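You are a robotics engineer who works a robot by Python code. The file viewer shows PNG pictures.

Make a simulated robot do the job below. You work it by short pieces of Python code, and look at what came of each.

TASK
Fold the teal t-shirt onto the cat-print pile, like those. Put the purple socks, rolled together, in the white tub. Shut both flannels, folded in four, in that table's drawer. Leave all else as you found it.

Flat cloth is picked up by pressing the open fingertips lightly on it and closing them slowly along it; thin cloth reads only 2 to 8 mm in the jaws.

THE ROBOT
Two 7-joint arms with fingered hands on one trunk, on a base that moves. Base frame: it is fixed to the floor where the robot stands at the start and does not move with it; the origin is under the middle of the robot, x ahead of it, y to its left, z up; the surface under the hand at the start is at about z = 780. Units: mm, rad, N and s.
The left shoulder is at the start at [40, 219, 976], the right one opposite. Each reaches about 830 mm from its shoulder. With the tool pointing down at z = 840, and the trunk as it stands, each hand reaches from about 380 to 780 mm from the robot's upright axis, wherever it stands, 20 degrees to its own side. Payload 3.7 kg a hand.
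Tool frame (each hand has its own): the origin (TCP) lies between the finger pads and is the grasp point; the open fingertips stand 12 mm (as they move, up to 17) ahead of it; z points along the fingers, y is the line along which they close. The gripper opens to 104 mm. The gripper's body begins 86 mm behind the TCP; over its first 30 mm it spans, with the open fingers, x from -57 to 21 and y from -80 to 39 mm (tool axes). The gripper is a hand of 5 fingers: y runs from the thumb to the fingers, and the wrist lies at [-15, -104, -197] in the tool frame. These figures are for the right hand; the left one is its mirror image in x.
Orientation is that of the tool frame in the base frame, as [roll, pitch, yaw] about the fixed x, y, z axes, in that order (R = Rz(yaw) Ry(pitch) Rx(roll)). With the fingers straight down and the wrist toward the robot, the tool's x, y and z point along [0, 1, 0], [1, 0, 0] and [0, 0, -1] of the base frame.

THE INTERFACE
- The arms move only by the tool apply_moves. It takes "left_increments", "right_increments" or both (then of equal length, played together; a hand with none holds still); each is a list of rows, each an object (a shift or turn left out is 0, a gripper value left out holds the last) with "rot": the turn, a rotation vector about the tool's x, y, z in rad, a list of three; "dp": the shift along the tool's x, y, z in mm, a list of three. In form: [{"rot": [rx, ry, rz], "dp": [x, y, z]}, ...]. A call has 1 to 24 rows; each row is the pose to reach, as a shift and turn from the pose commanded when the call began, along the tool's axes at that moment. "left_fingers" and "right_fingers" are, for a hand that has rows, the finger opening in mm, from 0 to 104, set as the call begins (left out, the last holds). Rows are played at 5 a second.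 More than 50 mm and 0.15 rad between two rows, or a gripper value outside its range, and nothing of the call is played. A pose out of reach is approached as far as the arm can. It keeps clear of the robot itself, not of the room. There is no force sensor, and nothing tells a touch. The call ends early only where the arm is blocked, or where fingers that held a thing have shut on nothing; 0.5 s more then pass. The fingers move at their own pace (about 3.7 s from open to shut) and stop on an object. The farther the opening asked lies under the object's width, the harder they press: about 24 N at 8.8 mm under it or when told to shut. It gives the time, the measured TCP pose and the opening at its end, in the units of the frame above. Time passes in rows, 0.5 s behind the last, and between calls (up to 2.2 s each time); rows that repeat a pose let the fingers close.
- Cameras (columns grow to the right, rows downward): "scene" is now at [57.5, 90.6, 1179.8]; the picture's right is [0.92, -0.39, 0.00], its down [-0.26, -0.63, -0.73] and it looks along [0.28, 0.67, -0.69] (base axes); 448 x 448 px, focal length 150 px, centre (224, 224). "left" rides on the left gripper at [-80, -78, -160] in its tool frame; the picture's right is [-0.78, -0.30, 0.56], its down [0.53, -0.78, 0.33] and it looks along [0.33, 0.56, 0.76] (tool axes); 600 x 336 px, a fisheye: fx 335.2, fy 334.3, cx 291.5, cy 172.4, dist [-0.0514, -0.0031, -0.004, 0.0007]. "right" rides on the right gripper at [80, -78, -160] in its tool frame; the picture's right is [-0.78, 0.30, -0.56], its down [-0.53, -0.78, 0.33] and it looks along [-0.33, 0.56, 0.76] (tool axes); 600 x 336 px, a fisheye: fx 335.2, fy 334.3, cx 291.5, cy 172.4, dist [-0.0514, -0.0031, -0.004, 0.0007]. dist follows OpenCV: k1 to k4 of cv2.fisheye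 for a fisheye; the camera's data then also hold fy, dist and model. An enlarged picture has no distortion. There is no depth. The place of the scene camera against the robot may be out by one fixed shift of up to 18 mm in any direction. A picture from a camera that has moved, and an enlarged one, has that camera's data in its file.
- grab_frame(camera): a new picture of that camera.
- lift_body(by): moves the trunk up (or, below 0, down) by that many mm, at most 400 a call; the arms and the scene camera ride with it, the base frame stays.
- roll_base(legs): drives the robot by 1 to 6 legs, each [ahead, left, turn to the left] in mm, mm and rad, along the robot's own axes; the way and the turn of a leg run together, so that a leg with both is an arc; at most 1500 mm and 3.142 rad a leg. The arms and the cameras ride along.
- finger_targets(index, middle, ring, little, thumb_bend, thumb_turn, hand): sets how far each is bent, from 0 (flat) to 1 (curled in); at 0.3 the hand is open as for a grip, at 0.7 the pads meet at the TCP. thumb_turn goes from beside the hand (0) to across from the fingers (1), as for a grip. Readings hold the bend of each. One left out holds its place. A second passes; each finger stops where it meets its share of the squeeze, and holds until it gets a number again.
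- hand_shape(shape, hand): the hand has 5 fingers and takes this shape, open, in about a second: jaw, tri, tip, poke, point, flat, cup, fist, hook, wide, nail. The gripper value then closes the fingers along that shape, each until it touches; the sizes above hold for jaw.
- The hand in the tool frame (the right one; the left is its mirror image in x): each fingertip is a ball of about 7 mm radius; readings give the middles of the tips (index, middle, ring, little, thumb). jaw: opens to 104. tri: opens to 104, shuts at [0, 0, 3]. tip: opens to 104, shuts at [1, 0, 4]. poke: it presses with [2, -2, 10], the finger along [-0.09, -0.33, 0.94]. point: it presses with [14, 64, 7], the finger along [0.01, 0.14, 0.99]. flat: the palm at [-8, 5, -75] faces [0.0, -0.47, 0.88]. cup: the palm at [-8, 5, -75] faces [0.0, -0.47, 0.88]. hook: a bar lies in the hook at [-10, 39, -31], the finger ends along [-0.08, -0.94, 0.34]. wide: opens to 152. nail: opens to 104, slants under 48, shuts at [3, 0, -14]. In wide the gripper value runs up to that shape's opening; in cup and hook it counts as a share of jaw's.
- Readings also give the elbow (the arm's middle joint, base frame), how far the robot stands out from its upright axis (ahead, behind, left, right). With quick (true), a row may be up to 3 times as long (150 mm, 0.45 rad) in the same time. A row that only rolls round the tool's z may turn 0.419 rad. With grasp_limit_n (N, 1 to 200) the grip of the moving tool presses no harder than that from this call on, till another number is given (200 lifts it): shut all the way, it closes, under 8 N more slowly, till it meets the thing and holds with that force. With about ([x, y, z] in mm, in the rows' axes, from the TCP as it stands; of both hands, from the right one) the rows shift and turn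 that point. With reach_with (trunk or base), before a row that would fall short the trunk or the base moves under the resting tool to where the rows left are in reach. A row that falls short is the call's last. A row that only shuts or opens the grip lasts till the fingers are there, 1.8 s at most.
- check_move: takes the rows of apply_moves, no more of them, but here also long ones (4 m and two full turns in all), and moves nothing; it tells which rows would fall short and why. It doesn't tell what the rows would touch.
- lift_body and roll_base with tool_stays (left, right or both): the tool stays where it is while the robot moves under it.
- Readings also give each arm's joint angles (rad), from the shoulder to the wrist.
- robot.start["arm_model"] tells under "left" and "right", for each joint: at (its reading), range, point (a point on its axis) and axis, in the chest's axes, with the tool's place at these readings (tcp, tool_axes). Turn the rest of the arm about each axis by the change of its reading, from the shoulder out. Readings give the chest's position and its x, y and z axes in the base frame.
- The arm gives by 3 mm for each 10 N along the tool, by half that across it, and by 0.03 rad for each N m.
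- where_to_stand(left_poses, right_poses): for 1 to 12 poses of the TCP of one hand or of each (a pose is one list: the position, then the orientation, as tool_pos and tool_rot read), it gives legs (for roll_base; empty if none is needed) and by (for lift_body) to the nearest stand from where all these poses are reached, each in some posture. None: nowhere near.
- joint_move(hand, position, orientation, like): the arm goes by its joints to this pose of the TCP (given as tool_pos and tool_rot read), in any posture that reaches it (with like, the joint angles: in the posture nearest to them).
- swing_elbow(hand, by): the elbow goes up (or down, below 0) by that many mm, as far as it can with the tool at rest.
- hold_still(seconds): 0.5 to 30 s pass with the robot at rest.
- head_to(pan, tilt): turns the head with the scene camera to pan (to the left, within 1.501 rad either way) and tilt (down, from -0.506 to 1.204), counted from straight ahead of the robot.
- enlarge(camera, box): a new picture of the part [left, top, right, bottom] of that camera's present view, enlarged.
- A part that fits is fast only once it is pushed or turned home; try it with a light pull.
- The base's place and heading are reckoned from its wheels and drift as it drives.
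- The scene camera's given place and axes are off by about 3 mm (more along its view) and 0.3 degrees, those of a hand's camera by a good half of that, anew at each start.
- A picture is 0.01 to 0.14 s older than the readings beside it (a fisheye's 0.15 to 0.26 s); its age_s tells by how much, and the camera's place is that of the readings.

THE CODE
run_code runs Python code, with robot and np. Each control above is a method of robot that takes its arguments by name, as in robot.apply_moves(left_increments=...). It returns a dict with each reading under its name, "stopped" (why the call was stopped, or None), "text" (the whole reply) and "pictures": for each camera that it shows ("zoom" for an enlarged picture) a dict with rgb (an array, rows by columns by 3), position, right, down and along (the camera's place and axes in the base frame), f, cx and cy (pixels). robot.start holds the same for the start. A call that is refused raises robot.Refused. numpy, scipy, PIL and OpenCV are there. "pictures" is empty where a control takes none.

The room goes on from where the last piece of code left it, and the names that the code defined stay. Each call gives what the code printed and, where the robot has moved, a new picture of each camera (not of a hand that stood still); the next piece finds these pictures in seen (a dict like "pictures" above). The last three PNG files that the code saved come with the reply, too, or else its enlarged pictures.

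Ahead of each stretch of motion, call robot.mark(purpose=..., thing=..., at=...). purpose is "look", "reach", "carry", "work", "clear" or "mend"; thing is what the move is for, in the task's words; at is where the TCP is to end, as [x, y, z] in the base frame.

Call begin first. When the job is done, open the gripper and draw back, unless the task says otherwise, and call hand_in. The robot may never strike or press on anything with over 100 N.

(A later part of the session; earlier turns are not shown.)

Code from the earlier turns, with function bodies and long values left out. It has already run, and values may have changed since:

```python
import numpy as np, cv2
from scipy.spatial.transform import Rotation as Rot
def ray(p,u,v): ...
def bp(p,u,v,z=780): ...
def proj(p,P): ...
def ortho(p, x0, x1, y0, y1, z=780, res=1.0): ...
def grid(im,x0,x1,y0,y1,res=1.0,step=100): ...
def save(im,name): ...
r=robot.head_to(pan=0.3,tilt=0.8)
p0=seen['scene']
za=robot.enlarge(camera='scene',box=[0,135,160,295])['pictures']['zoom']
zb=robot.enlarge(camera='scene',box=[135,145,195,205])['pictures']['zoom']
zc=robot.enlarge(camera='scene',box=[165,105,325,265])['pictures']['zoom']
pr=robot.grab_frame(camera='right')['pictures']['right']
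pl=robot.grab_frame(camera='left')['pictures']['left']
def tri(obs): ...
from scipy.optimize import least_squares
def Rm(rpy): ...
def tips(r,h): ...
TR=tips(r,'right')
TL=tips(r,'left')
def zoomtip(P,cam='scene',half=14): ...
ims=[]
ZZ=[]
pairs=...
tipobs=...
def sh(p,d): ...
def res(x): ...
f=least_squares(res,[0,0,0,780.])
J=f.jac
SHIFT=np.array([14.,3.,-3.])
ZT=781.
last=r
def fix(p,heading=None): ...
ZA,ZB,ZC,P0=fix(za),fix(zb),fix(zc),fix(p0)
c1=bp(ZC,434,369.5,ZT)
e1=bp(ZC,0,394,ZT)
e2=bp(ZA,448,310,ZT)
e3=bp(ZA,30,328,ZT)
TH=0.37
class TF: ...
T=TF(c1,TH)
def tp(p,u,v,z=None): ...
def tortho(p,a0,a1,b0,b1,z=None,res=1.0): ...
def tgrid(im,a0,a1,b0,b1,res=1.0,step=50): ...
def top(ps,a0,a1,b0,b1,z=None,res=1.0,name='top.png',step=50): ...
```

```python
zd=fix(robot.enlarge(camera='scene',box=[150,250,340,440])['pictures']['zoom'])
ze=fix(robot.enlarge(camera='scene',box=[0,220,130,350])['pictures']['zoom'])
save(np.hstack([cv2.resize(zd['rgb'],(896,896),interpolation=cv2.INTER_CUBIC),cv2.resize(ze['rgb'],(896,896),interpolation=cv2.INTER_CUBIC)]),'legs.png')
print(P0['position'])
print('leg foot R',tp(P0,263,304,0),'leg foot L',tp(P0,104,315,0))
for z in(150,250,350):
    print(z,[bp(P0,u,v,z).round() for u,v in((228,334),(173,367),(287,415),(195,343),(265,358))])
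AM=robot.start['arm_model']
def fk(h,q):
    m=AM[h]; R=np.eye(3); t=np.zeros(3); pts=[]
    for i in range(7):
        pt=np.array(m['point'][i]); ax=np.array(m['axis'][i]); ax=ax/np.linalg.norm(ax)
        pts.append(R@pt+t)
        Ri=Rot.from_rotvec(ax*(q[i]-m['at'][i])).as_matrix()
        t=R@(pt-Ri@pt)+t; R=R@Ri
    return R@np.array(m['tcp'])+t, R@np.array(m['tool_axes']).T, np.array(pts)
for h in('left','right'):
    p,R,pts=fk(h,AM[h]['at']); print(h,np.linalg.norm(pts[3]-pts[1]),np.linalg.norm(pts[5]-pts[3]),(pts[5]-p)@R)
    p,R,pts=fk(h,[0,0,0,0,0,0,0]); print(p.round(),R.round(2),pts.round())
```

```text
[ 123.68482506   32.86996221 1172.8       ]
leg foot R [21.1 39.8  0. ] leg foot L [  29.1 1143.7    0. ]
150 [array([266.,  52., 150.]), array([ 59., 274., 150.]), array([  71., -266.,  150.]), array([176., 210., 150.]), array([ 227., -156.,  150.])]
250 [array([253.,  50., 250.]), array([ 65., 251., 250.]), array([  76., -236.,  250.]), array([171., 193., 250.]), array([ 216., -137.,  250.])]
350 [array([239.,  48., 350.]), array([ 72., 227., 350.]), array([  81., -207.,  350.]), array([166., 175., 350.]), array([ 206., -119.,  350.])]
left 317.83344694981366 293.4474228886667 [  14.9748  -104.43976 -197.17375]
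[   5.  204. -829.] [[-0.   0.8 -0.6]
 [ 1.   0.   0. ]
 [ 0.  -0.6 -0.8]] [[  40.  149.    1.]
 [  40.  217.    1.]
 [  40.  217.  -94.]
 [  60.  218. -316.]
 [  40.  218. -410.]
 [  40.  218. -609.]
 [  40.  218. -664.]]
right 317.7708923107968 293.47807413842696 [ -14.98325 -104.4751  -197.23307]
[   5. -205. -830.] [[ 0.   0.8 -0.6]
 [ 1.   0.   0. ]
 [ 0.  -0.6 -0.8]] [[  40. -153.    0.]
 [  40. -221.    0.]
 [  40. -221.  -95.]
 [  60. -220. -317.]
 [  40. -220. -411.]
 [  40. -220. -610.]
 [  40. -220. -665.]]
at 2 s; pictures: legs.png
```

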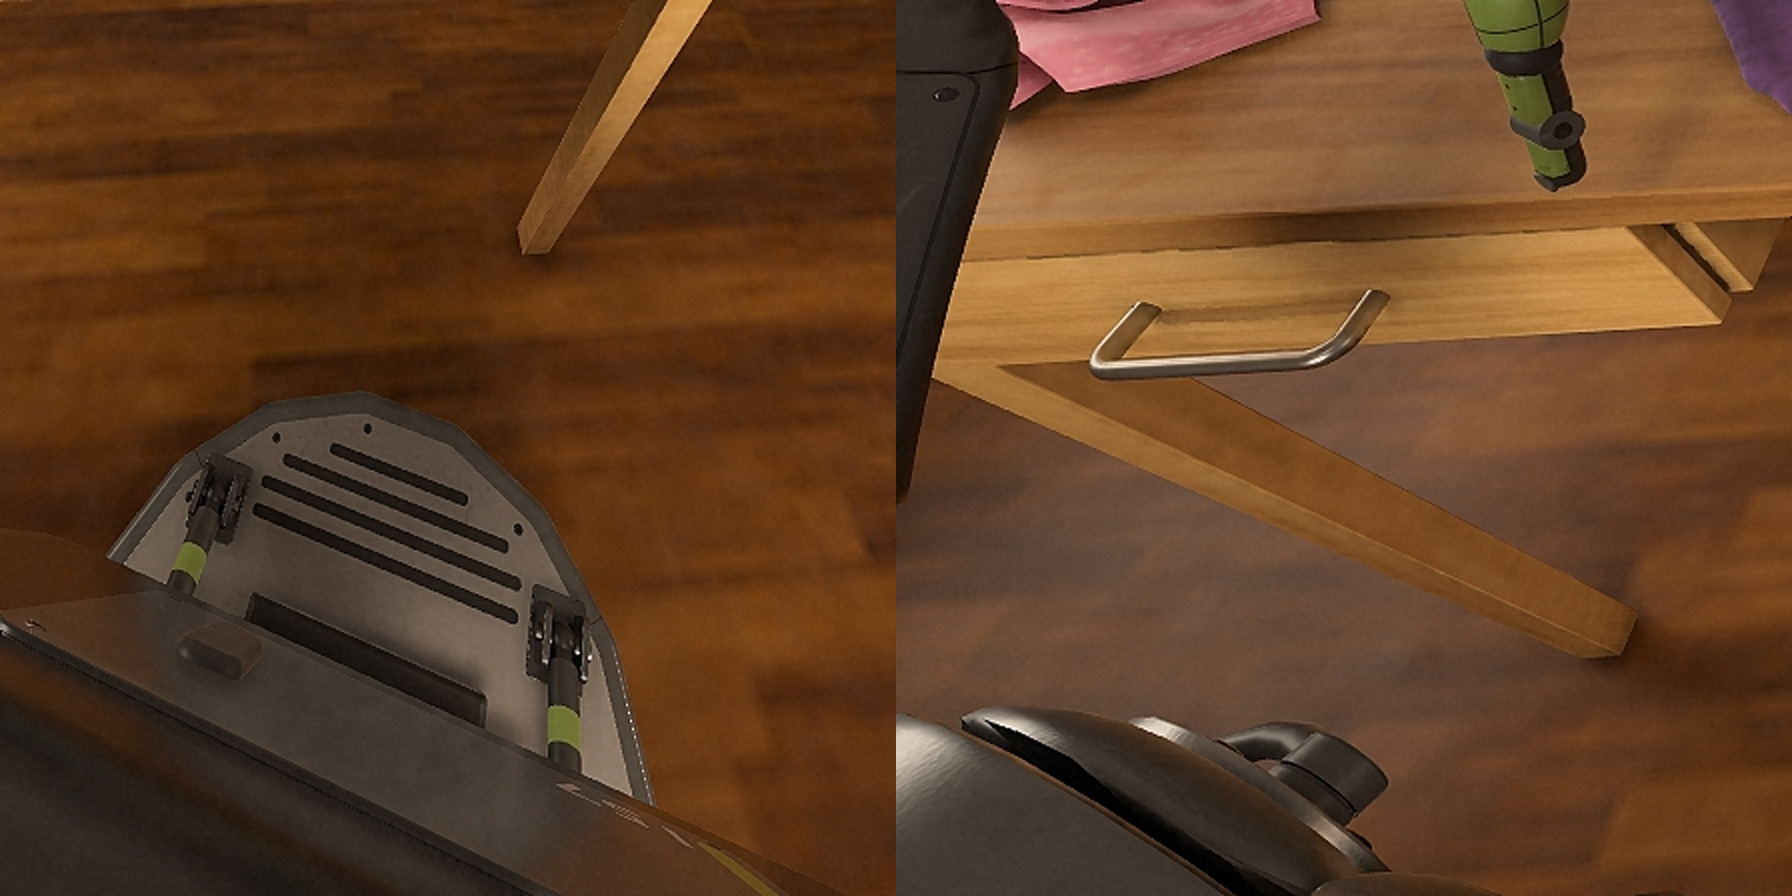

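```python
from scipy.interpolate import PchipInterpolator
from scipy.spatial.transform import RotationSpline
R0=np.array([[0,1,0],[1,0,0],[0,0,-1.]])
HS=('left','right')
CMD={}
def sync(r,hs=HS):
    for h in hs: CMD[h]=(np.array(r[h+'_tool_pos'],float),Rm(r[h+'_tool_rot']))
def ori(yaw=0,tilt=0,roll=0):
    return Rot.from_euler('ZYX',[T.th+np.radians(yaw),-np.radians(tilt),np.radians(roll)]).as_matrix()@R0
def P6(v):
    v=list(v)+[0]*(6-len(v)); return T.w(v[:3]),ori(*v[3:])
def to6(p,R):
    e=Rot.from_matrix(R@R0.T).as_euler('ZYX')
    return np.r_[T.t(p),(np.degrees(e[0]-T.th)+180)%360-180,-np.degrees(e[1]),np.degrees(e[2])]
def meas(h,r=None):
    r=r or last; return to6(np.array(r[h+'_tool_pos']),Rm(r[h+'_tool_rot']))
def cur(h): return to6(*CMD[h])
def rob(r=None):
    r=r or last; x,y,th=r['robot x, y, heading']; return np.r_[T.t([x,y,0])[:2],np.degrees(th-T.th),r['chest position'][2]]
def report(r=None,hs=HS):
    r=r or last
    print('t',r['time_s'],'stopped',r['stopped'],'robot',rob(r).round(1))
    for h in hs:
        print(' ',h,'meas',meas(h,r).round(1),'err',(meas(h,r)-cur(h)).round(1),'w',r[h+'_gripper_width'],'elbow',T.t(r[h+'_elbow']).round())
        print('     q',r[h+'_joint angles'],'bend',r[h+'_bend'])
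        print('     tips',T.t(tips(r,h)).round(1).tolist())
    extra=[l for l in r['text'].split('\n') if l and l.split(':')[0] not in r]
    if extra: print('  NOTE',extra)
np.set_printoptions(suppress=True,linewidth=200)
def drive(a,b,head=0,stays=None,via=()):
    global last
    x,y,th=last['robot x, y, heading']; legs=[]
    for (aa,bb,hh) in list(via)+[(a,b,head)]:
        g=T.w([aa,bb,0]); gth=T.th+np.radians(hh); dth=gth-th
        d=Rot.from_euler('z',-th).apply([g[0]-x,g[1]-y,0])[:2]
        if abs(dth)>1e-4:
            V=np.array([[np.sin(dth),-(1-np.cos(dth))],[1-np.cos(dth),np.sin(dth)]])/dth; d=np.linalg.solve(V,d)
        legs.append([float(d[0]),float(d[1]),float(dth)]); x,y,th=g[0],g[1],gth
    kw=dict(tool_stays=stays) if stays else {}
    last=robot.roll_base(legs=legs,**kw); sync(last); return last
def lift(by,stays=None):
    global last
    kw=dict(tool_stays=stays) if stays else {}
    last=robot.lift_body(by=by,**kw); sync(last); return last
def head(pan,tilt):
    global last
    last=robot.head_to(pan=pan,tilt=tilt); return last
def mark(purpose,thing,at): robot.mark(purpose=purpose,thing=thing,at=[float(x) for x in T.w(at[:3]).round()])
def zoom(box,cam='scene'):
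    box=[int(round(x)) for x in box]
    p=robot.enlarge(camera=cam,box=box)['pictures']['zoom']
    return fix(p) if cam=='scene' else p
def grab(cam='scene'):
    p=robot.grab_frame(camera=cam)['pictures'][cam]
    return fix(p) if cam=='scene' else p
def zat(P,size,cam='scene',p=None):
    p=p or grab(cam); W=T.w(P); u,v=proj(p,W)[0]; H,Wd=p['rgb'].shape[:2]
    d=(W-p['position'])@p['along'] if cam=='scene' else np.linalg.norm(W-p['position'])
    hw=max(size/2*p['f']/d,8); hh=hw*H/Wd
    hw=min(hw,Wd/2); hh=min(hh,H/2)
    u=np.clip(u,hw,Wd-hw); v=np.clip(v,hh,H-hh)
    return zoom([u-hw,v-hh,u+hw,v+hh],cam)
def look(a0,a1,b0,b1,z=None,res=None,tile=260,name='top.png',step=50):
    # top view stitched from enlarged scene pictures
    p=grab(); ps=[p]; z=ZT+2 if z is None else z
    res=res or max((a1-a0)/900,(b1-b0)/1400,0.3)
    na=int(np.ceil((a1-a0)/tile)); nb=int(np.ceil((b1-b0)/tile))
    for i in range(na):
        for j in range(nb):
            A=[a0+(a1-a0)*i/na,a0+(a1-a0)*(i+1)/na]; B=[b0+(b1-b0)*j/nb,b0+(b1-b0)*(j+1)/nb]
            uv=proj(p,T.w([[x,y,z] for x in A for y in B])); lo=uv.min(0)-2; hi=uv.max(0)+2
            c=(lo+hi)/2; hw=min(max(hi-lo)/2,224); c=np.clip(c,hw,448-hw)
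            ps.append(zoom([c[0]-hw,c[1]-hw,c[0]+hw,c[1]+hw]))
    global LP; LP=ps
    return top(ps,a0,a1,b0,b1,z,res,name,step)
def big(p,k=2): return cv2.resize(p['rgb'],None,fx=k,fy=k,interpolation=cv2.INTER_CUBIC)
sync(last)
mark('reach','teal t-shirt',[60,398,800])
lift(110); drive(-330,240,0); head(0.0,0.85); report()
look(-50,650,-50,1250)
```

```text
t 6.7 stopped None robot [-332.8  236.6    0.1 1085.3]
  left meas [-13.4 680.3 941.7  -0.3  -0.4  -0.4] err [-0.8  0.5 -0.2  0.1  0.   0. ] w 103.5 elbow [-327.  736.  940.]
     q [-0.314, 1.026, 0.965, 2.246, 1.302, -1.712, 0.208] bend [0.3, 0.3, 0.3, 0.3, 0.3, 0.97]
     tips [[44.6, 673.9, 938.4], [45.9, 690.8, 937.1], [46.7, 707.4, 941.1], [44.0, 723.1, 961.0], [-71.5, 680.1, 939.5]]
  right meas [156.7 266.3 993.    0.3   0.3  -0.2] err [-0.2  0.5  0.   0.1  0.1 -0.1] w 103.7 elbow [  16.  -37. 1135.]
     q [1.717, 0.234, -1.398, 1.726, -2.051, 1.681, -1.726] bend [0.3, 0.3, 0.3, 0.3, 0.3, 0.97]
     tips [[214.4, 272.7, 990.7], [216.1, 255.5, 988.8], [215.7, 239.0, 993.4], [213.1, 223.0, 1012.3], [97.8, 266.1, 991.6]]
at 7 s; pictures: scene, right, left, top.png
```

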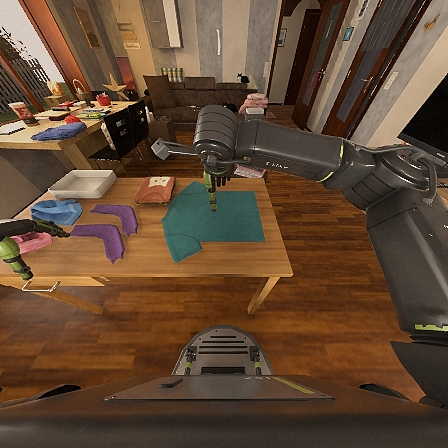

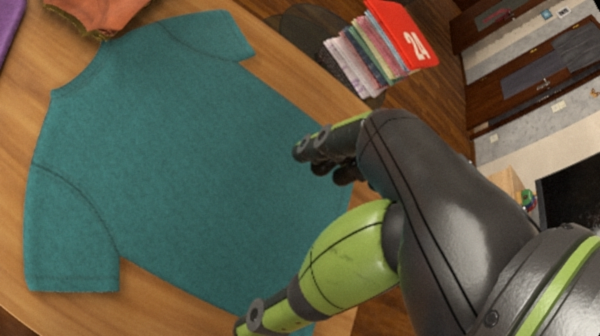

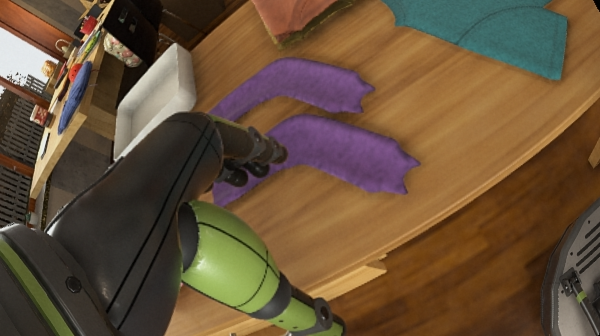

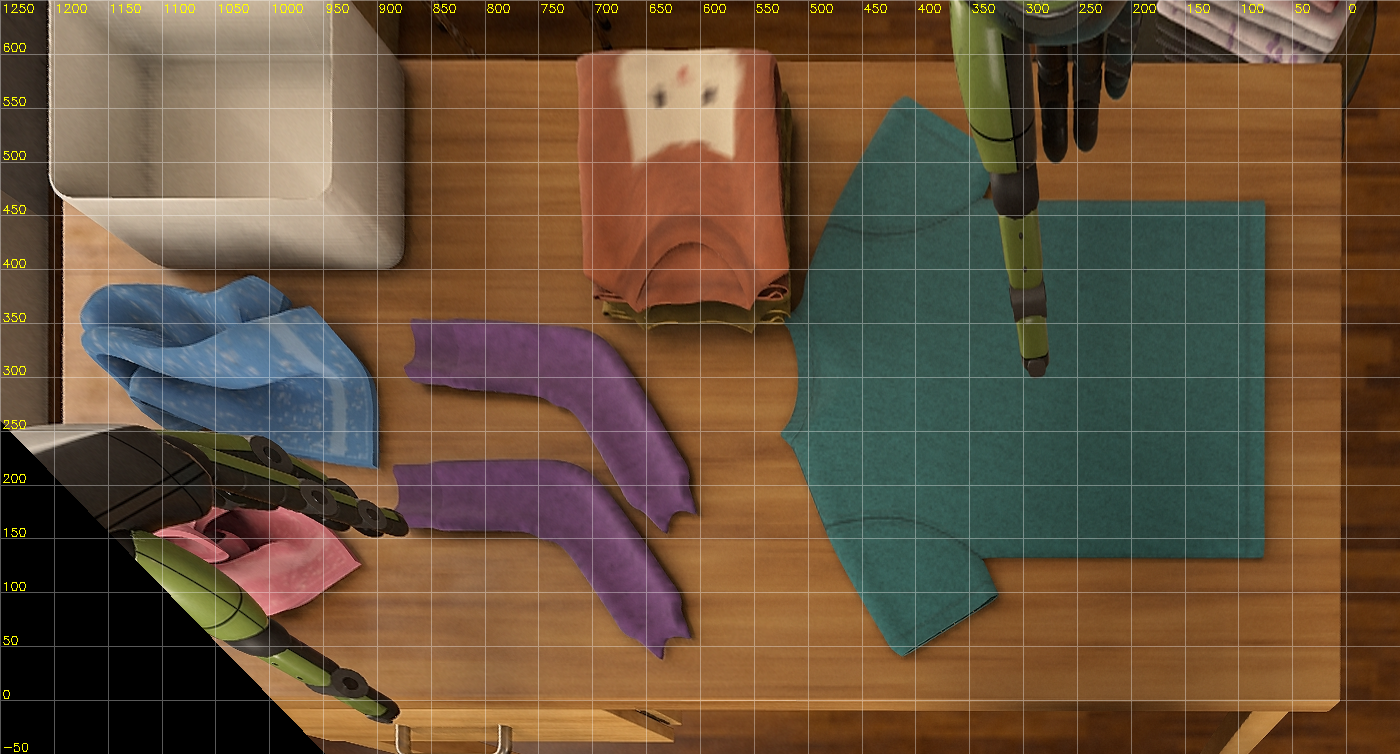

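```python
T=TF(T.w([0,6,0]),T.th)
S1=LP; pr1=grab('right'); pl1=grab('left')
zcol=zat([300,490,783],170); save(big(zcol),'col.png')
g1=top([pl1,pr1],-50,650,-50,950,res=1,name=None); g2=top(S1,-50,650,-50,950,res=1,name=None)
save(np.vstack([g1,g2]),'cmp.png')
zp=zat([440,590,800],260); zp2=zat([400,520,800],260,'right')
save(np.hstack([big(zp),cv2.resize(zp2['rgb'],(int(896*zp2['rgb'].shape[1]/zp2['rgb'].shape[0]),896))]),'pile.png')
```

```text
at 7 s; pictures: col.png, cmp.png, pile.png
```

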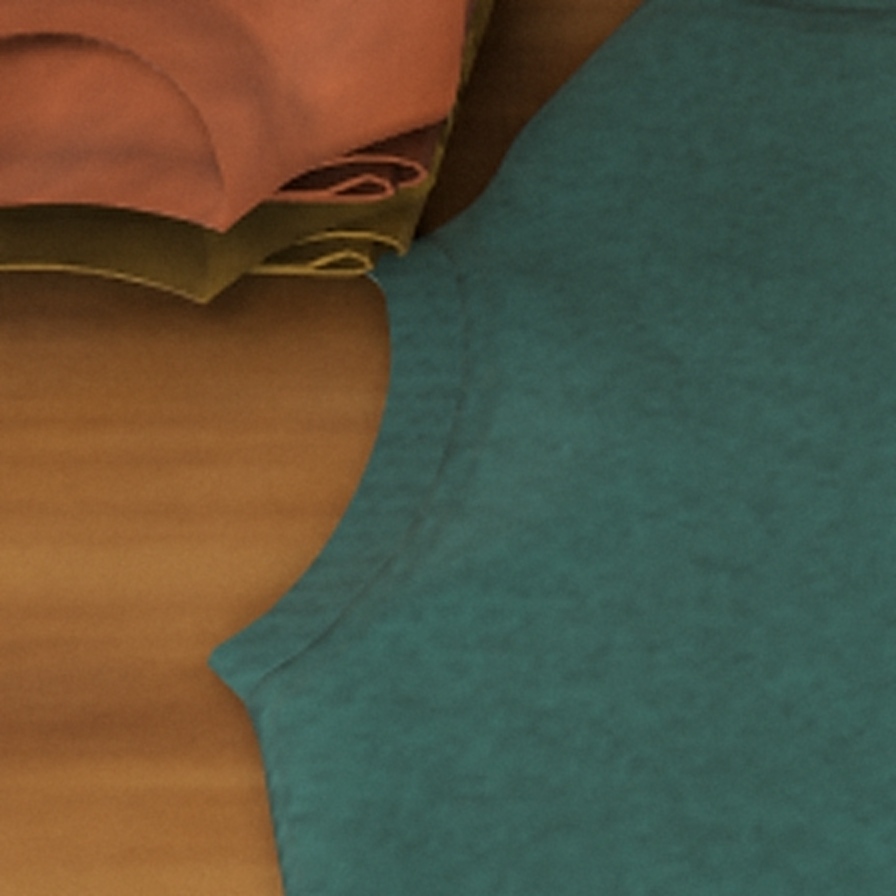

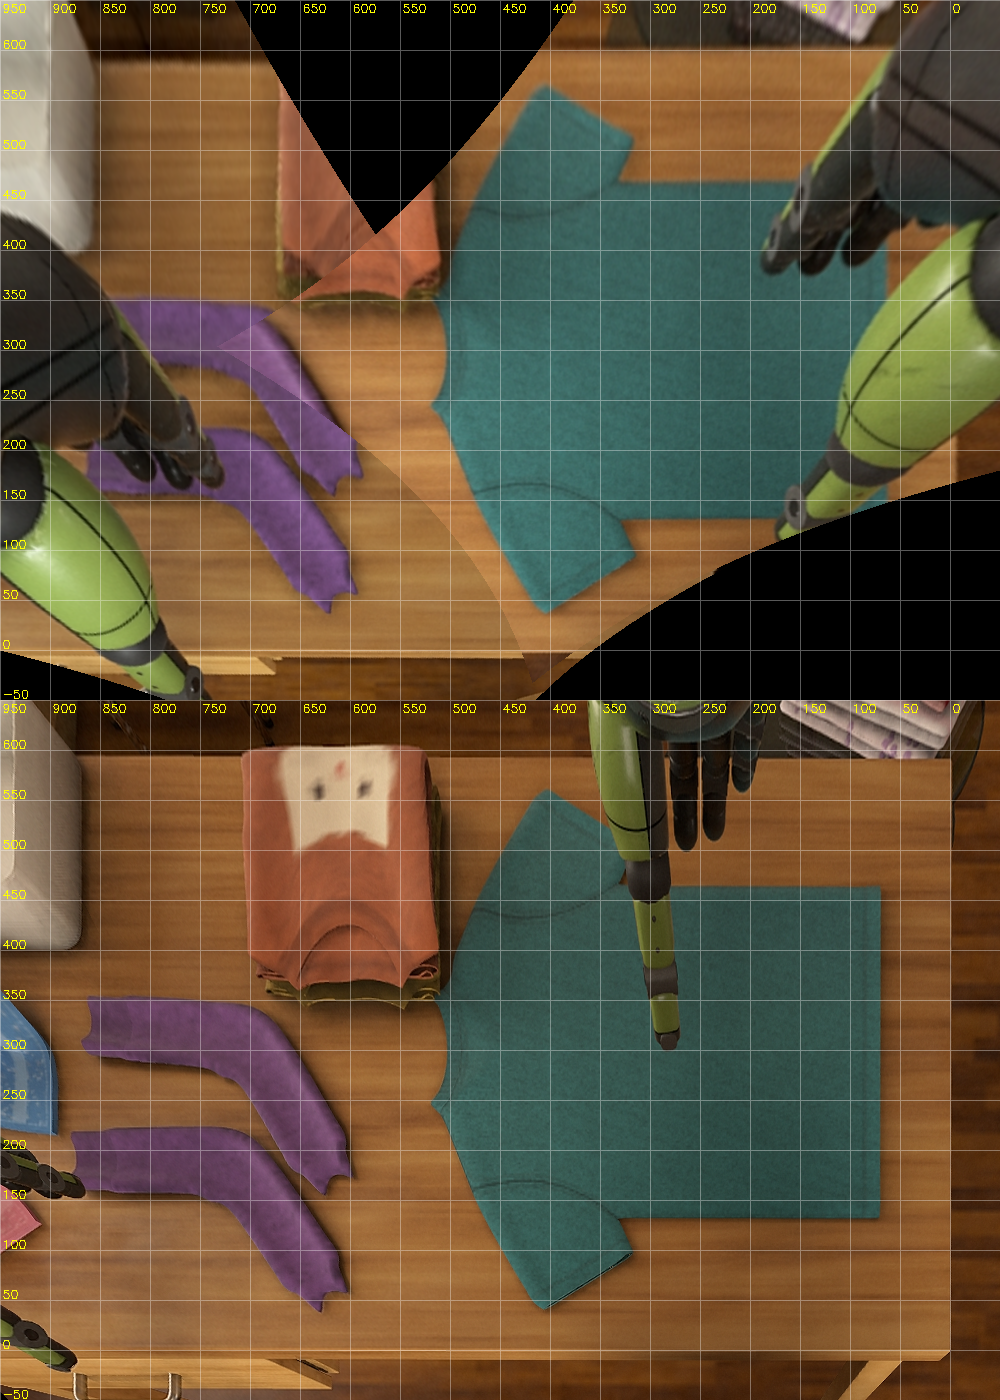

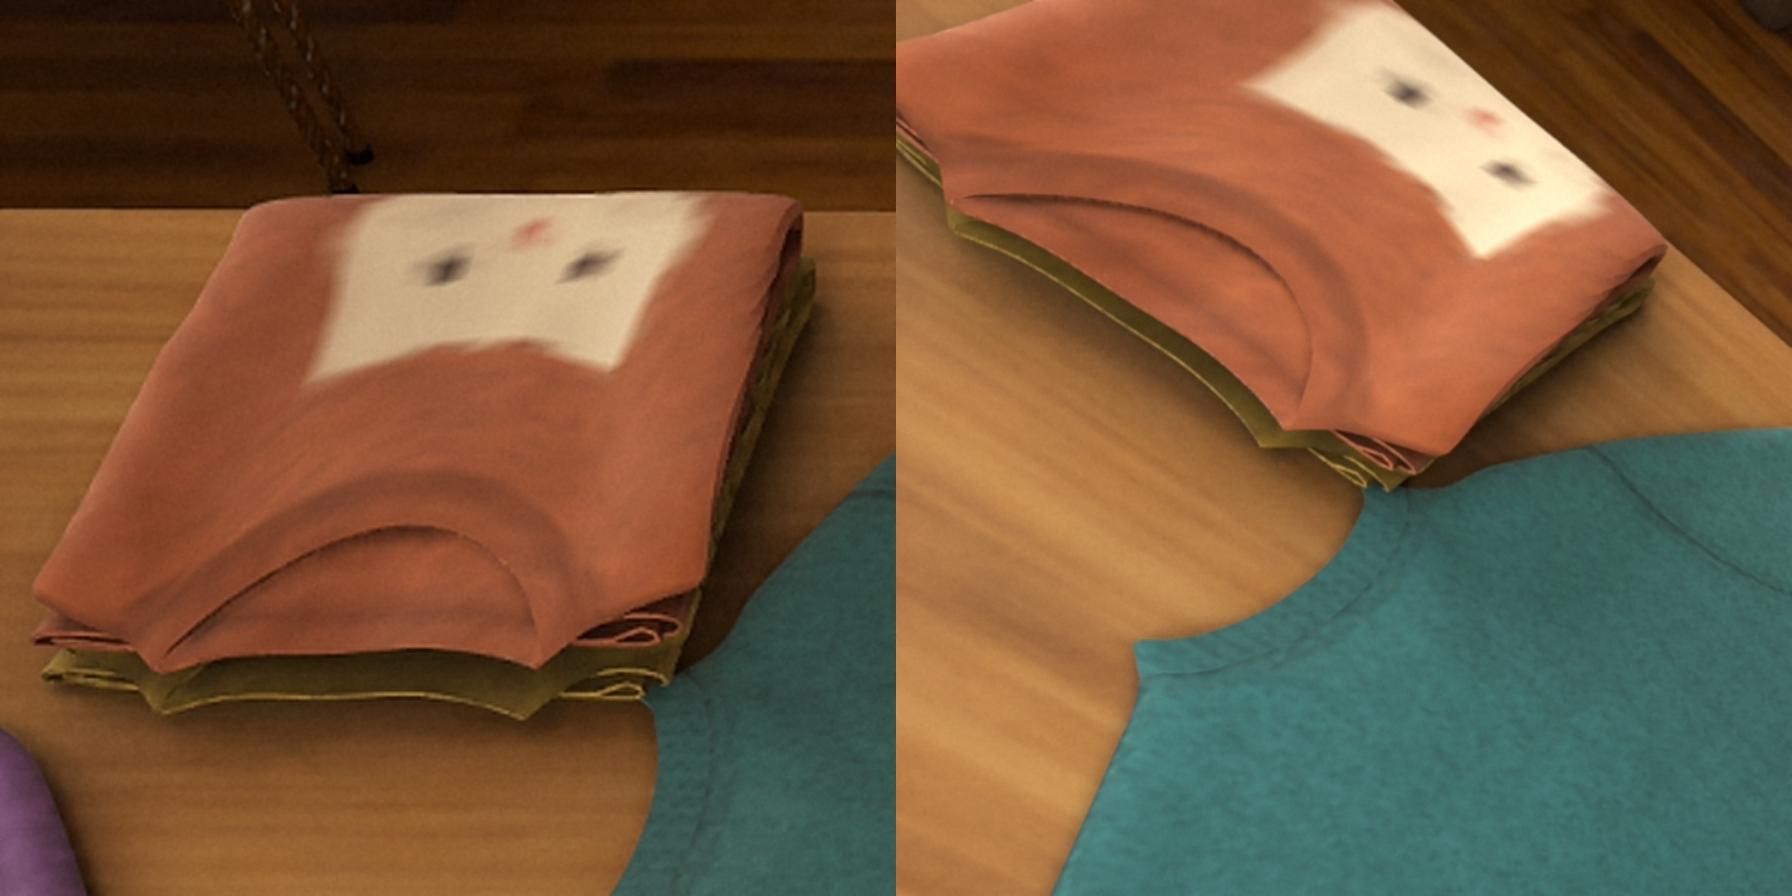

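```python
def rows_from(h,poses,base=None):
    p0,Rc=base or CMD[h]
    return [dict(dp=[float(x) for x in Rc.T@(p-p0)],rot=[float(x) for x in Rot.from_matrix(Rc.T@R).as_rotvec()]) for p,R in poses]
def pad6(v): return np.array(list(v)+[0]*(6-len(v)),float)
def plan(W,n=None,v=42,w=7.5,lin=False):
    # W: hand -> waypoints (a,b,z,yaw,tilt,roll); n: rows per segment
    K=len(next(iter(W.values()))); A={}
    for h in W:
        c=cur(h); pts=np.array([pad6(x) for x in W[h]])
        c[3]+=360*np.round((pts[0,3]-c[3])/360); A[h]=np.vstack([c,pts])
    auto=[None]*K if n is None else list(n)
    seg=[]
    for k in range(K):
        m=max(max(np.linalg.norm(A[h][k+1,:3]-A[h][k,:3])/v,np.linalg.norm(A[h][k+1,3:]-A[h][k,3:])/w) for h in W)
        seg.append(auto[k] or max(1,int(np.ceil(m))))
    for it in range(60):
        t=np.r_[0,np.cumsum(seg)]; ts=np.arange(0,t[-1]+1); out={}; bad=set()
        for h in W:
            X=np.stack([np.interp(ts,t,A[h][:,i]) for i in range(6)],1) if (lin or K==1) else PchipInterpolator(t,A[h])(ts)
            out[h]=X[1:]
            Ps=[P6(x) for x in X]
            for i in range(len(X)-1):
                if np.linalg.norm(Ps[i+1][0]-Ps[i][0])>49 or Rot.from_matrix(Ps[i][1].T@Ps[i+1][1]).magnitude()>0.147:
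                    bad.add(int(np.searchsorted(t,i,side='right')-1))
        if not bad: return out
        for k in bad: seg[k]+=1
    raise Exception('plan')
def play(X,lf=None,rf=None,quiet=False,**kw):
    global last
    N=len(next(iter(X.values()))); nc=int(np.ceil(N/24)); cuts=np.linspace(0,N,nc+1).round().astype(int)
    for i in range(nc):
        args=dict(kw); Ps={}
        for h in X:
            Ps[h]=[P6(x) for x in X[h][cuts[i]:cuts[i+1]]]; args[h+'_increments']=rows_from(h,Ps[h])
        if i==0:
            if lf is not None: args['left_fingers']=float(lf)
            if rf is not None: args['right_fingers']=float(rf)
        last=robot.apply_moves(**args)
        for h in X: CMD[h]=Ps[h][-1]
        if last['stopped']:
            report(hs=tuple(X)); sync(last,tuple(X)); raise Exception('STOPPED '+str(last['stopped']))
    if not quiet: report(hs=tuple(X))
    return last
def move(L=None,R=None,n=None,lf=None,rf=None,v=42,w=7.5,lin=False,**kw):
    W={}
    if L is not None: W['left']=L
    if R is not None: W['right']=R
    return play(plan(W,n,v,w,lin),lf,rf,**kw)
def check(L=None,R=None,stand=None):
    # stand: (a,b,heading,chest z) to test from another place
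    args={}
    for h,Wp in(('left',L),('right',R)):
        if Wp is None: continue
        Ps=[P6(x) for x in Wp]
        if stand is not None:
            s0=rob(); Rr=Rot.from_euler('z',np.radians(s0[2]-stand[2])).as_matrix()
            o1=T.w([stand[0],stand[1],stand[3]]); o0=T.w([s0[0],s0[1],s0[3]])
            Ps=[(o0+Rr@(p-o1),Rr@R) for p,R in Ps]
        args[h+'_increments']=rows_from(h,Ps)
    c=robot.check_move(**args); print(c['text']); return c
check(L=[(72,402,830,-5),(72,402,795,-5),(200,402,900,-10),(350,402,800,-15)],R=[(157,92,830,5),(157,92,795,5),(210,92,850,5),(262,92,800,5)])
mark('reach','teal t-shirt',[72,402,795])
move(L=[(50,450,870,-5),(72,402,812,-5)],R=[(157,115,870,5),(157,92,812,5)],lf=40,rf=40)
```

```text
every row is in reach
left fingertips at the last pose, as now bent (base frame): [[761.0, 325.0, 798.0], [760.0, 342.0, 797.0], [759.0, 359.0, 801.0], [755.0, 374.0, 820.0], [644.0, 318.0, 799.0]]
right fingertips at the last pose, as now bent (base frame): [[783.0, 35.0, 799.0], [791.0, 20.0, 798.0], [798.0, 5.0, 802.0], [803.0, -9.0, 821.0], [680.0, -22.0, 799.0]]
t 9.4 stopped None robot [-332.8  230.6    0.1 1085.6]
  left meas [ 72.3 401.9 812.9  -5.    0.1   0.2] err [ 0.3 -0.1  0.9  0.   0.1  0.2] w 40.7 elbow [ -73.  658. 1186.]
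     q [-1.077, 2.389, 0.668, 2.356, 0.646, -0.986, 1.869] bend [0.55, 0.55, 0.54, 0.55, 0.55, 1.0]
     tips [[98.4, 393.2, 808.6], [99.6, 410.5, 809.9], [103.3, 426.2, 812.5], [105.2, 440.7, 825.4], [44.2, 405.0, 809.4]]
  right meas [157.   91.7 813.1   4.9   0.1   0.1] err [ 0.  -0.3  1.1 -0.1  0.1  0.1] w 40.5 elbow [ -63. -201. 1037.]
     q [1.361, 0.796, -1.576, 2.023, -2.388, 1.257, -1.871] bend [0.55, 0.55, 0.55, 0.55, 0.55, 1.0]
     tips [[183.5, 100.9, 809.8], [184.8, 83.3, 809.7], [187.4, 67.3, 812.8], [190.6, 52.0, 825.7], [129.6, 89.0, 810.9]]
at 9 s; pictures: scene, right, left
```

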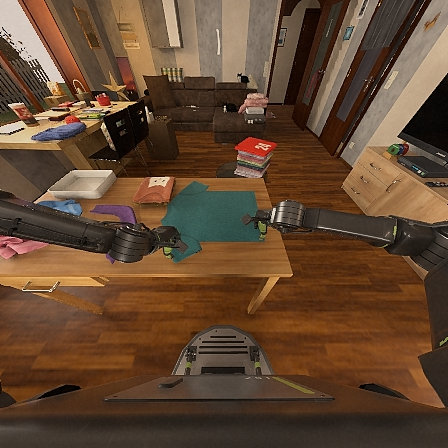

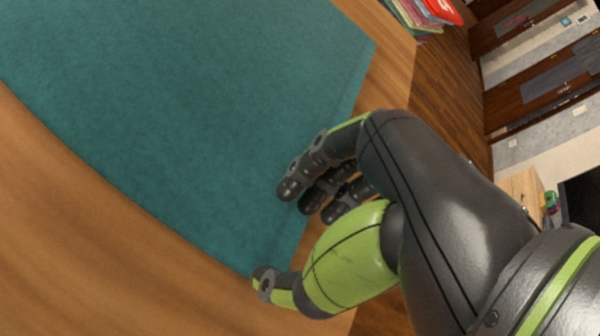

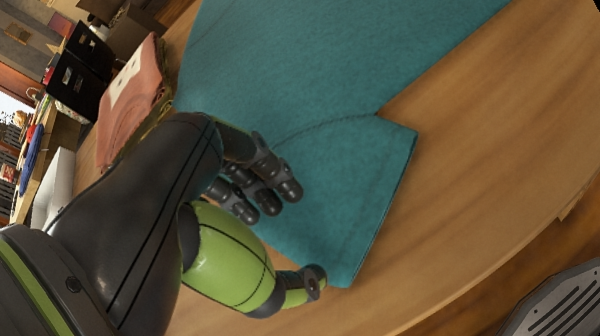

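```python
def handtop(h,size=200,z=None,c=None,extra=(),res=None):
    p=grab(h); c=meas(h) if c is None else c
    a0,a1,b0,b1=[int(round(x)) for x in(c[0]-size/2,c[0]+size/2,c[1]-size/2,c[1]+size/2)]; res=res or size/600
    g=top([p],a0,a1,b0,b1,z,res,None,step=20 if size<=240 else 50)
    for i,q in enumerate(list(T.t(tips(last,h)))+list(extra)):
        cv2.circle(g,(int((b1-q[1])/res),int((a1-q[0])/res)),int(7/res),(255,0,0) if i<5 else (255,255,0),1)
    return cv2.resize(g,(600,600))
def hands(size=200,z=None,name='ht.png',hs=HS): save(np.hstack([handtop(h,size,z) for h in hs]),name)
def hzoom(hs=HS,name='hz.png',size=170):
    save(np.vstack([big(zat(meas(h)[:3],size,h),2) for h in hs]),name)
hands(z=784)
pl2=grab('left'); pr2=grab('right')
print(T.t(tri([(pl2,418,131),(pr1,119,292)])[0]),T.t(tri([(pl2,349,288),(pr1,26,290)])[0]),T.t(tri([(pl2,349,288),(pl1,561,80)])[0]))
```

```text
[ 93.20606199 311.74152012 787.1       ] [ 35.86131094 405.31031581 778.4       ] [ 35.19465761 398.06079353 788.        ]
at 9 s; pictures: ht.png
```

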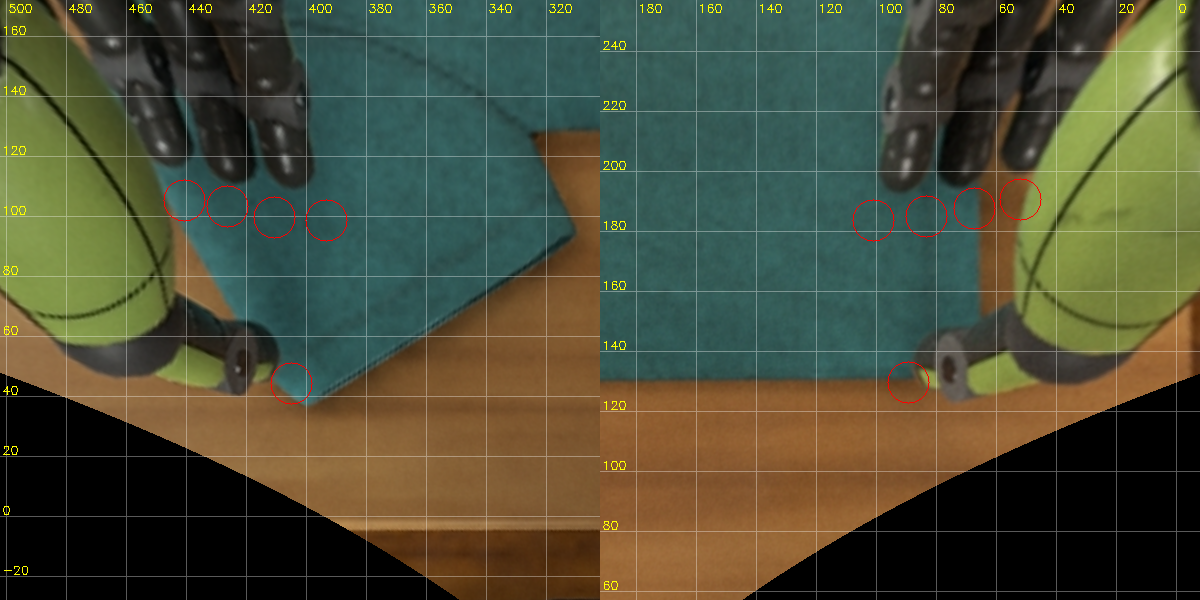

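```python
move(L=[(69,394,797,-5),(69,394,791,-5)],R=[(157,89,797,5),(157,89,791,5)],n=[2,2])
hzoom()
```

```text
t 11.4 stopped None robot [-332.8  230.6    0.1 1085.6]
  left meas [ 67.8 393.9 792.1  -5.    0.1   0.2] err [-1.2 -0.1  1.1  0.   0.1  0.2] w 40.5 elbow [ -57.  647. 1170.]
     q [-1.166, 2.428, 0.682, 2.342, 0.571, -1.023, 1.934] bend [0.55, 0.55, 0.54, 0.55, 0.55, 1.0]
     tips [[93.9, 385.2, 787.8], [95.1, 402.5, 789.1], [98.8, 418.2, 791.7], [100.7, 432.7, 804.6], [39.7, 397.0, 788.6]]
  right meas [157.2  88.8 794.8   4.9   0.4   0.1] err [ 0.2 -0.2  3.8 -0.1  0.4  0.1] w 37.7 elbow [ -65. -202. 1028.]
     q [1.323, 0.799, -1.593, 2.009, -2.44, 1.222, -1.857] bend [0.55, 0.55, 0.55, 0.55, 0.55, 1.0]
     tips [[182.7, 96.4, 791.3], [184.9, 80.4, 790.8], [187.6, 64.4, 794.6], [190.8, 49.1, 807.5], [129.8, 86.1, 792.4]]
at 11 s; pictures: scene, right, left
```

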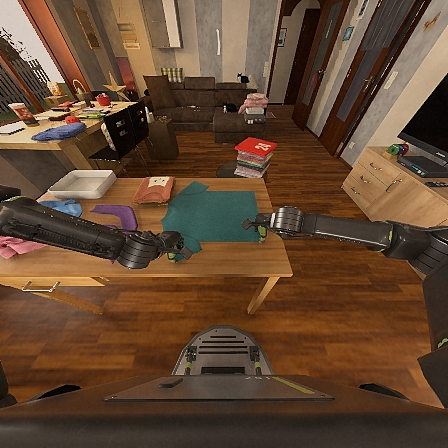

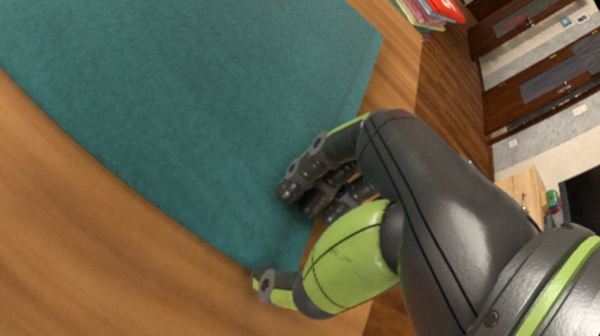

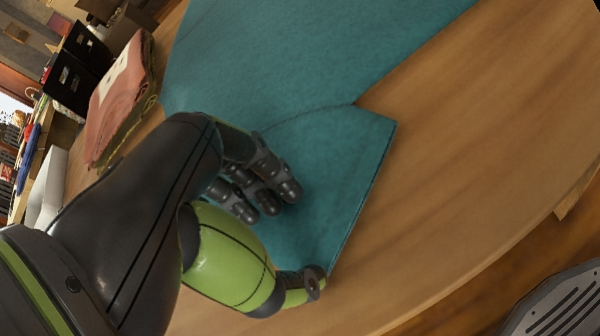

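View /workdir/runs/start0/hz.png

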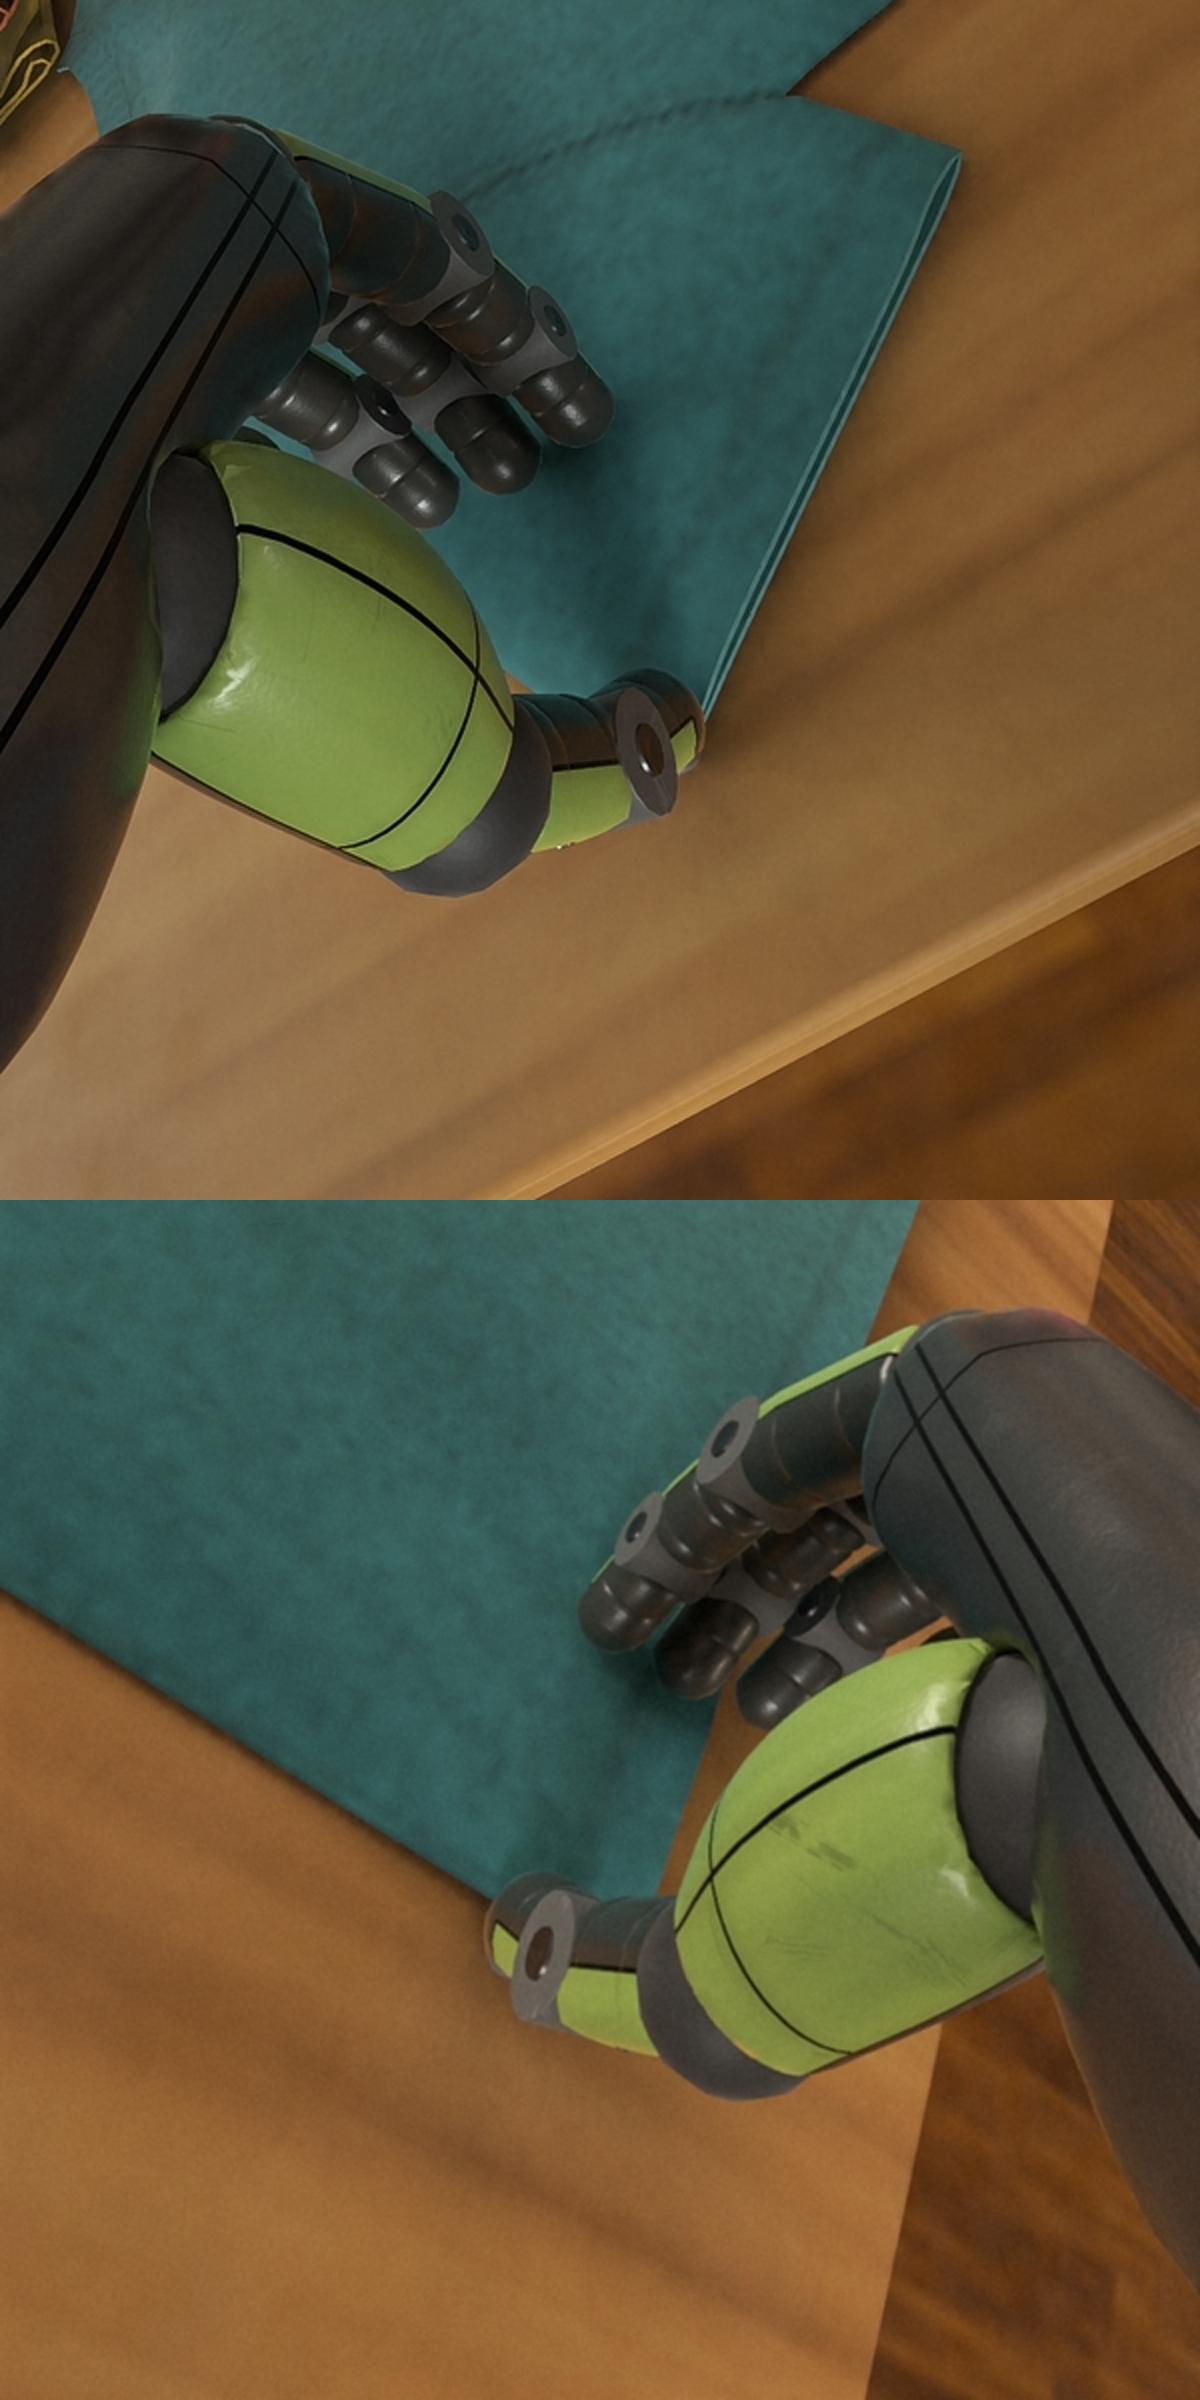

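```python
def hzoom(hs=HS,name='hz.png',size=170):
    save(np.hstack([cv2.resize(zat(meas(h)[:3],size,h)['rgb'],(700,700),interpolation=cv2.INTER_CUBIC) for h in hs]),name)
move(L=[(70,394,787,-5)],n=[2])
e=(meas('left')-cur('left'))[2]
if e>2.2:
    move(L=[cur('left')],R=[cur('right')],n=[8],lf=0,rf=0)
hzoom()
```

```text
t 12.3 stopped None robot [-332.8  230.6    0.1 1086.3]
  left meas [ 68.9 393.9 790.5  -5.   -0.    0.2] err [-1.1 -0.1  3.5  0.  -0.   0.2] w 41.2 elbow [ -55.  645. 1172.]
     q [-1.161, 2.44, 0.668, 2.334, 0.567, -1.009, 1.948] bend [0.55, 0.55, 0.54, 0.55, 0.54, 1.0]
     tips [[95.0, 385.2, 786.2], [96.2, 402.5, 787.4], [99.9, 418.2, 790.1], [101.8, 432.7, 802.9], [40.7, 397.0, 787.0]]
t 16.3 stopped None robot [-332.8  230.6    0.1 1086.3]
  left meas [ 69.4 393.7 791.3  -5.    0.2   0.2] err [-0.6 -0.3  4.3  0.   0.2  0.2] w 0.0 elbow [ -56.  645. 1172.]
     q [-1.161, 2.44, 0.668, 2.334, 0.565, -1.011, 1.948] bend [0.67, 0.71, 0.72, 0.72, 0.7, 1.0]
     tips [[74.2, 386.7, 786.0], [73.8, 403.5, 786.8], [71.5, 420.7, 790.2], [73.5, 435.7, 803.5], [61.4, 393.6, 788.0]]
  right meas [157.1  89.2 794.8   5.    0.3   0.2] err [ 0.1  0.2  3.8 -0.   0.3  0.2] w 0.0 elbow [ -65. -201. 1029.]
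     q [1.323, 0.798, -1.595, 2.005, -2.436, 1.22, -1.861] bend [0.69, 0.71, 0.72, 0.72, 0.7, 1.0]
     tips [[159.5, 97.3, 790.7], [162.0, 79.2, 790.5], [159.9, 62.0, 794.3], [161.8, 46.3, 806.9], [147.6, 87.8, 790.9]]
at 16 s; pictures: scene, right, left, hz.png
```

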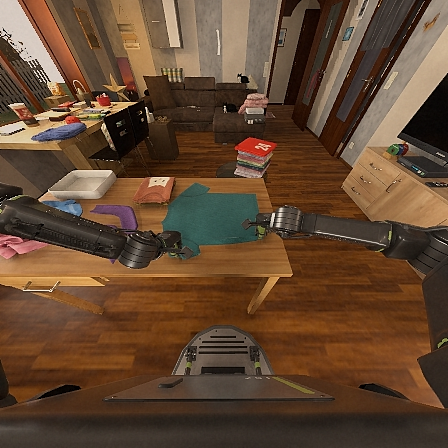

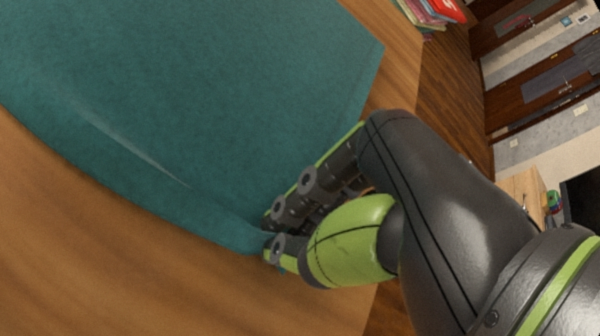

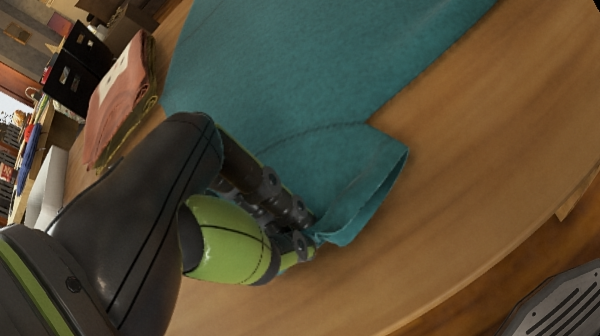

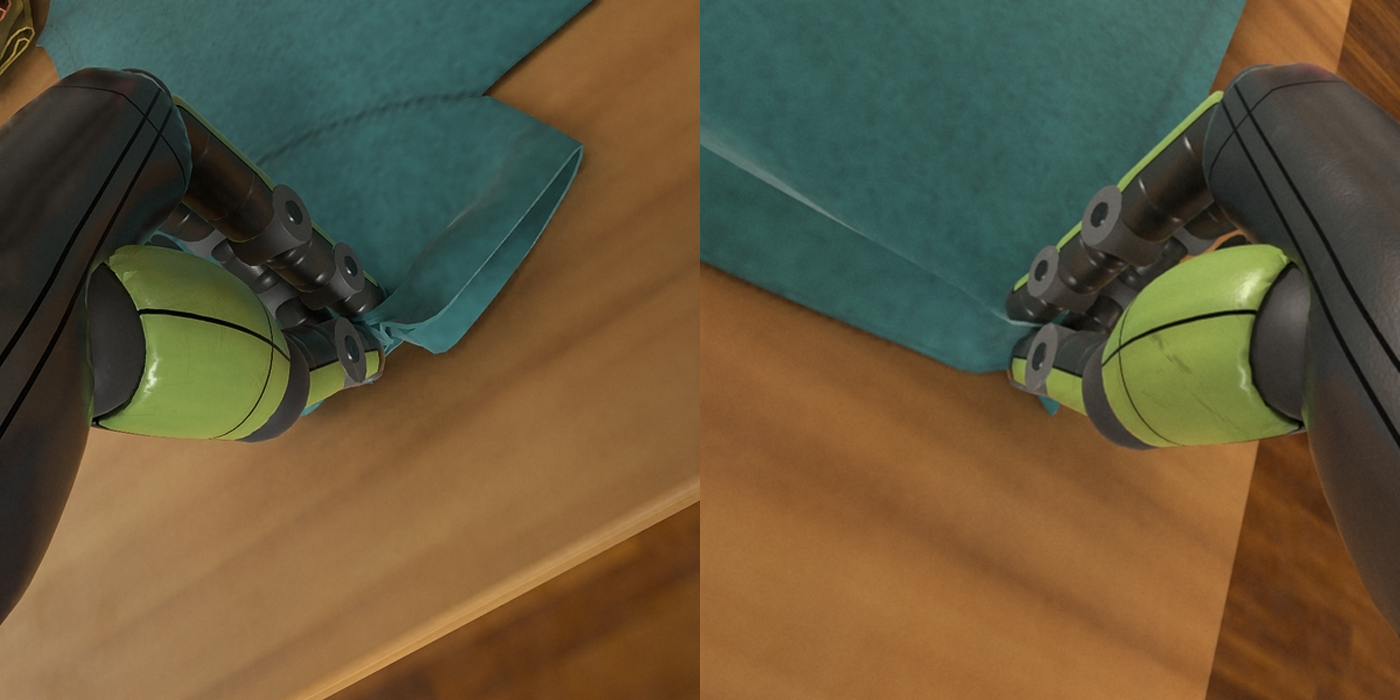

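```python
look(0,600,0,720,z=784)
```

```text
at 16 s; pictures: top.png
```

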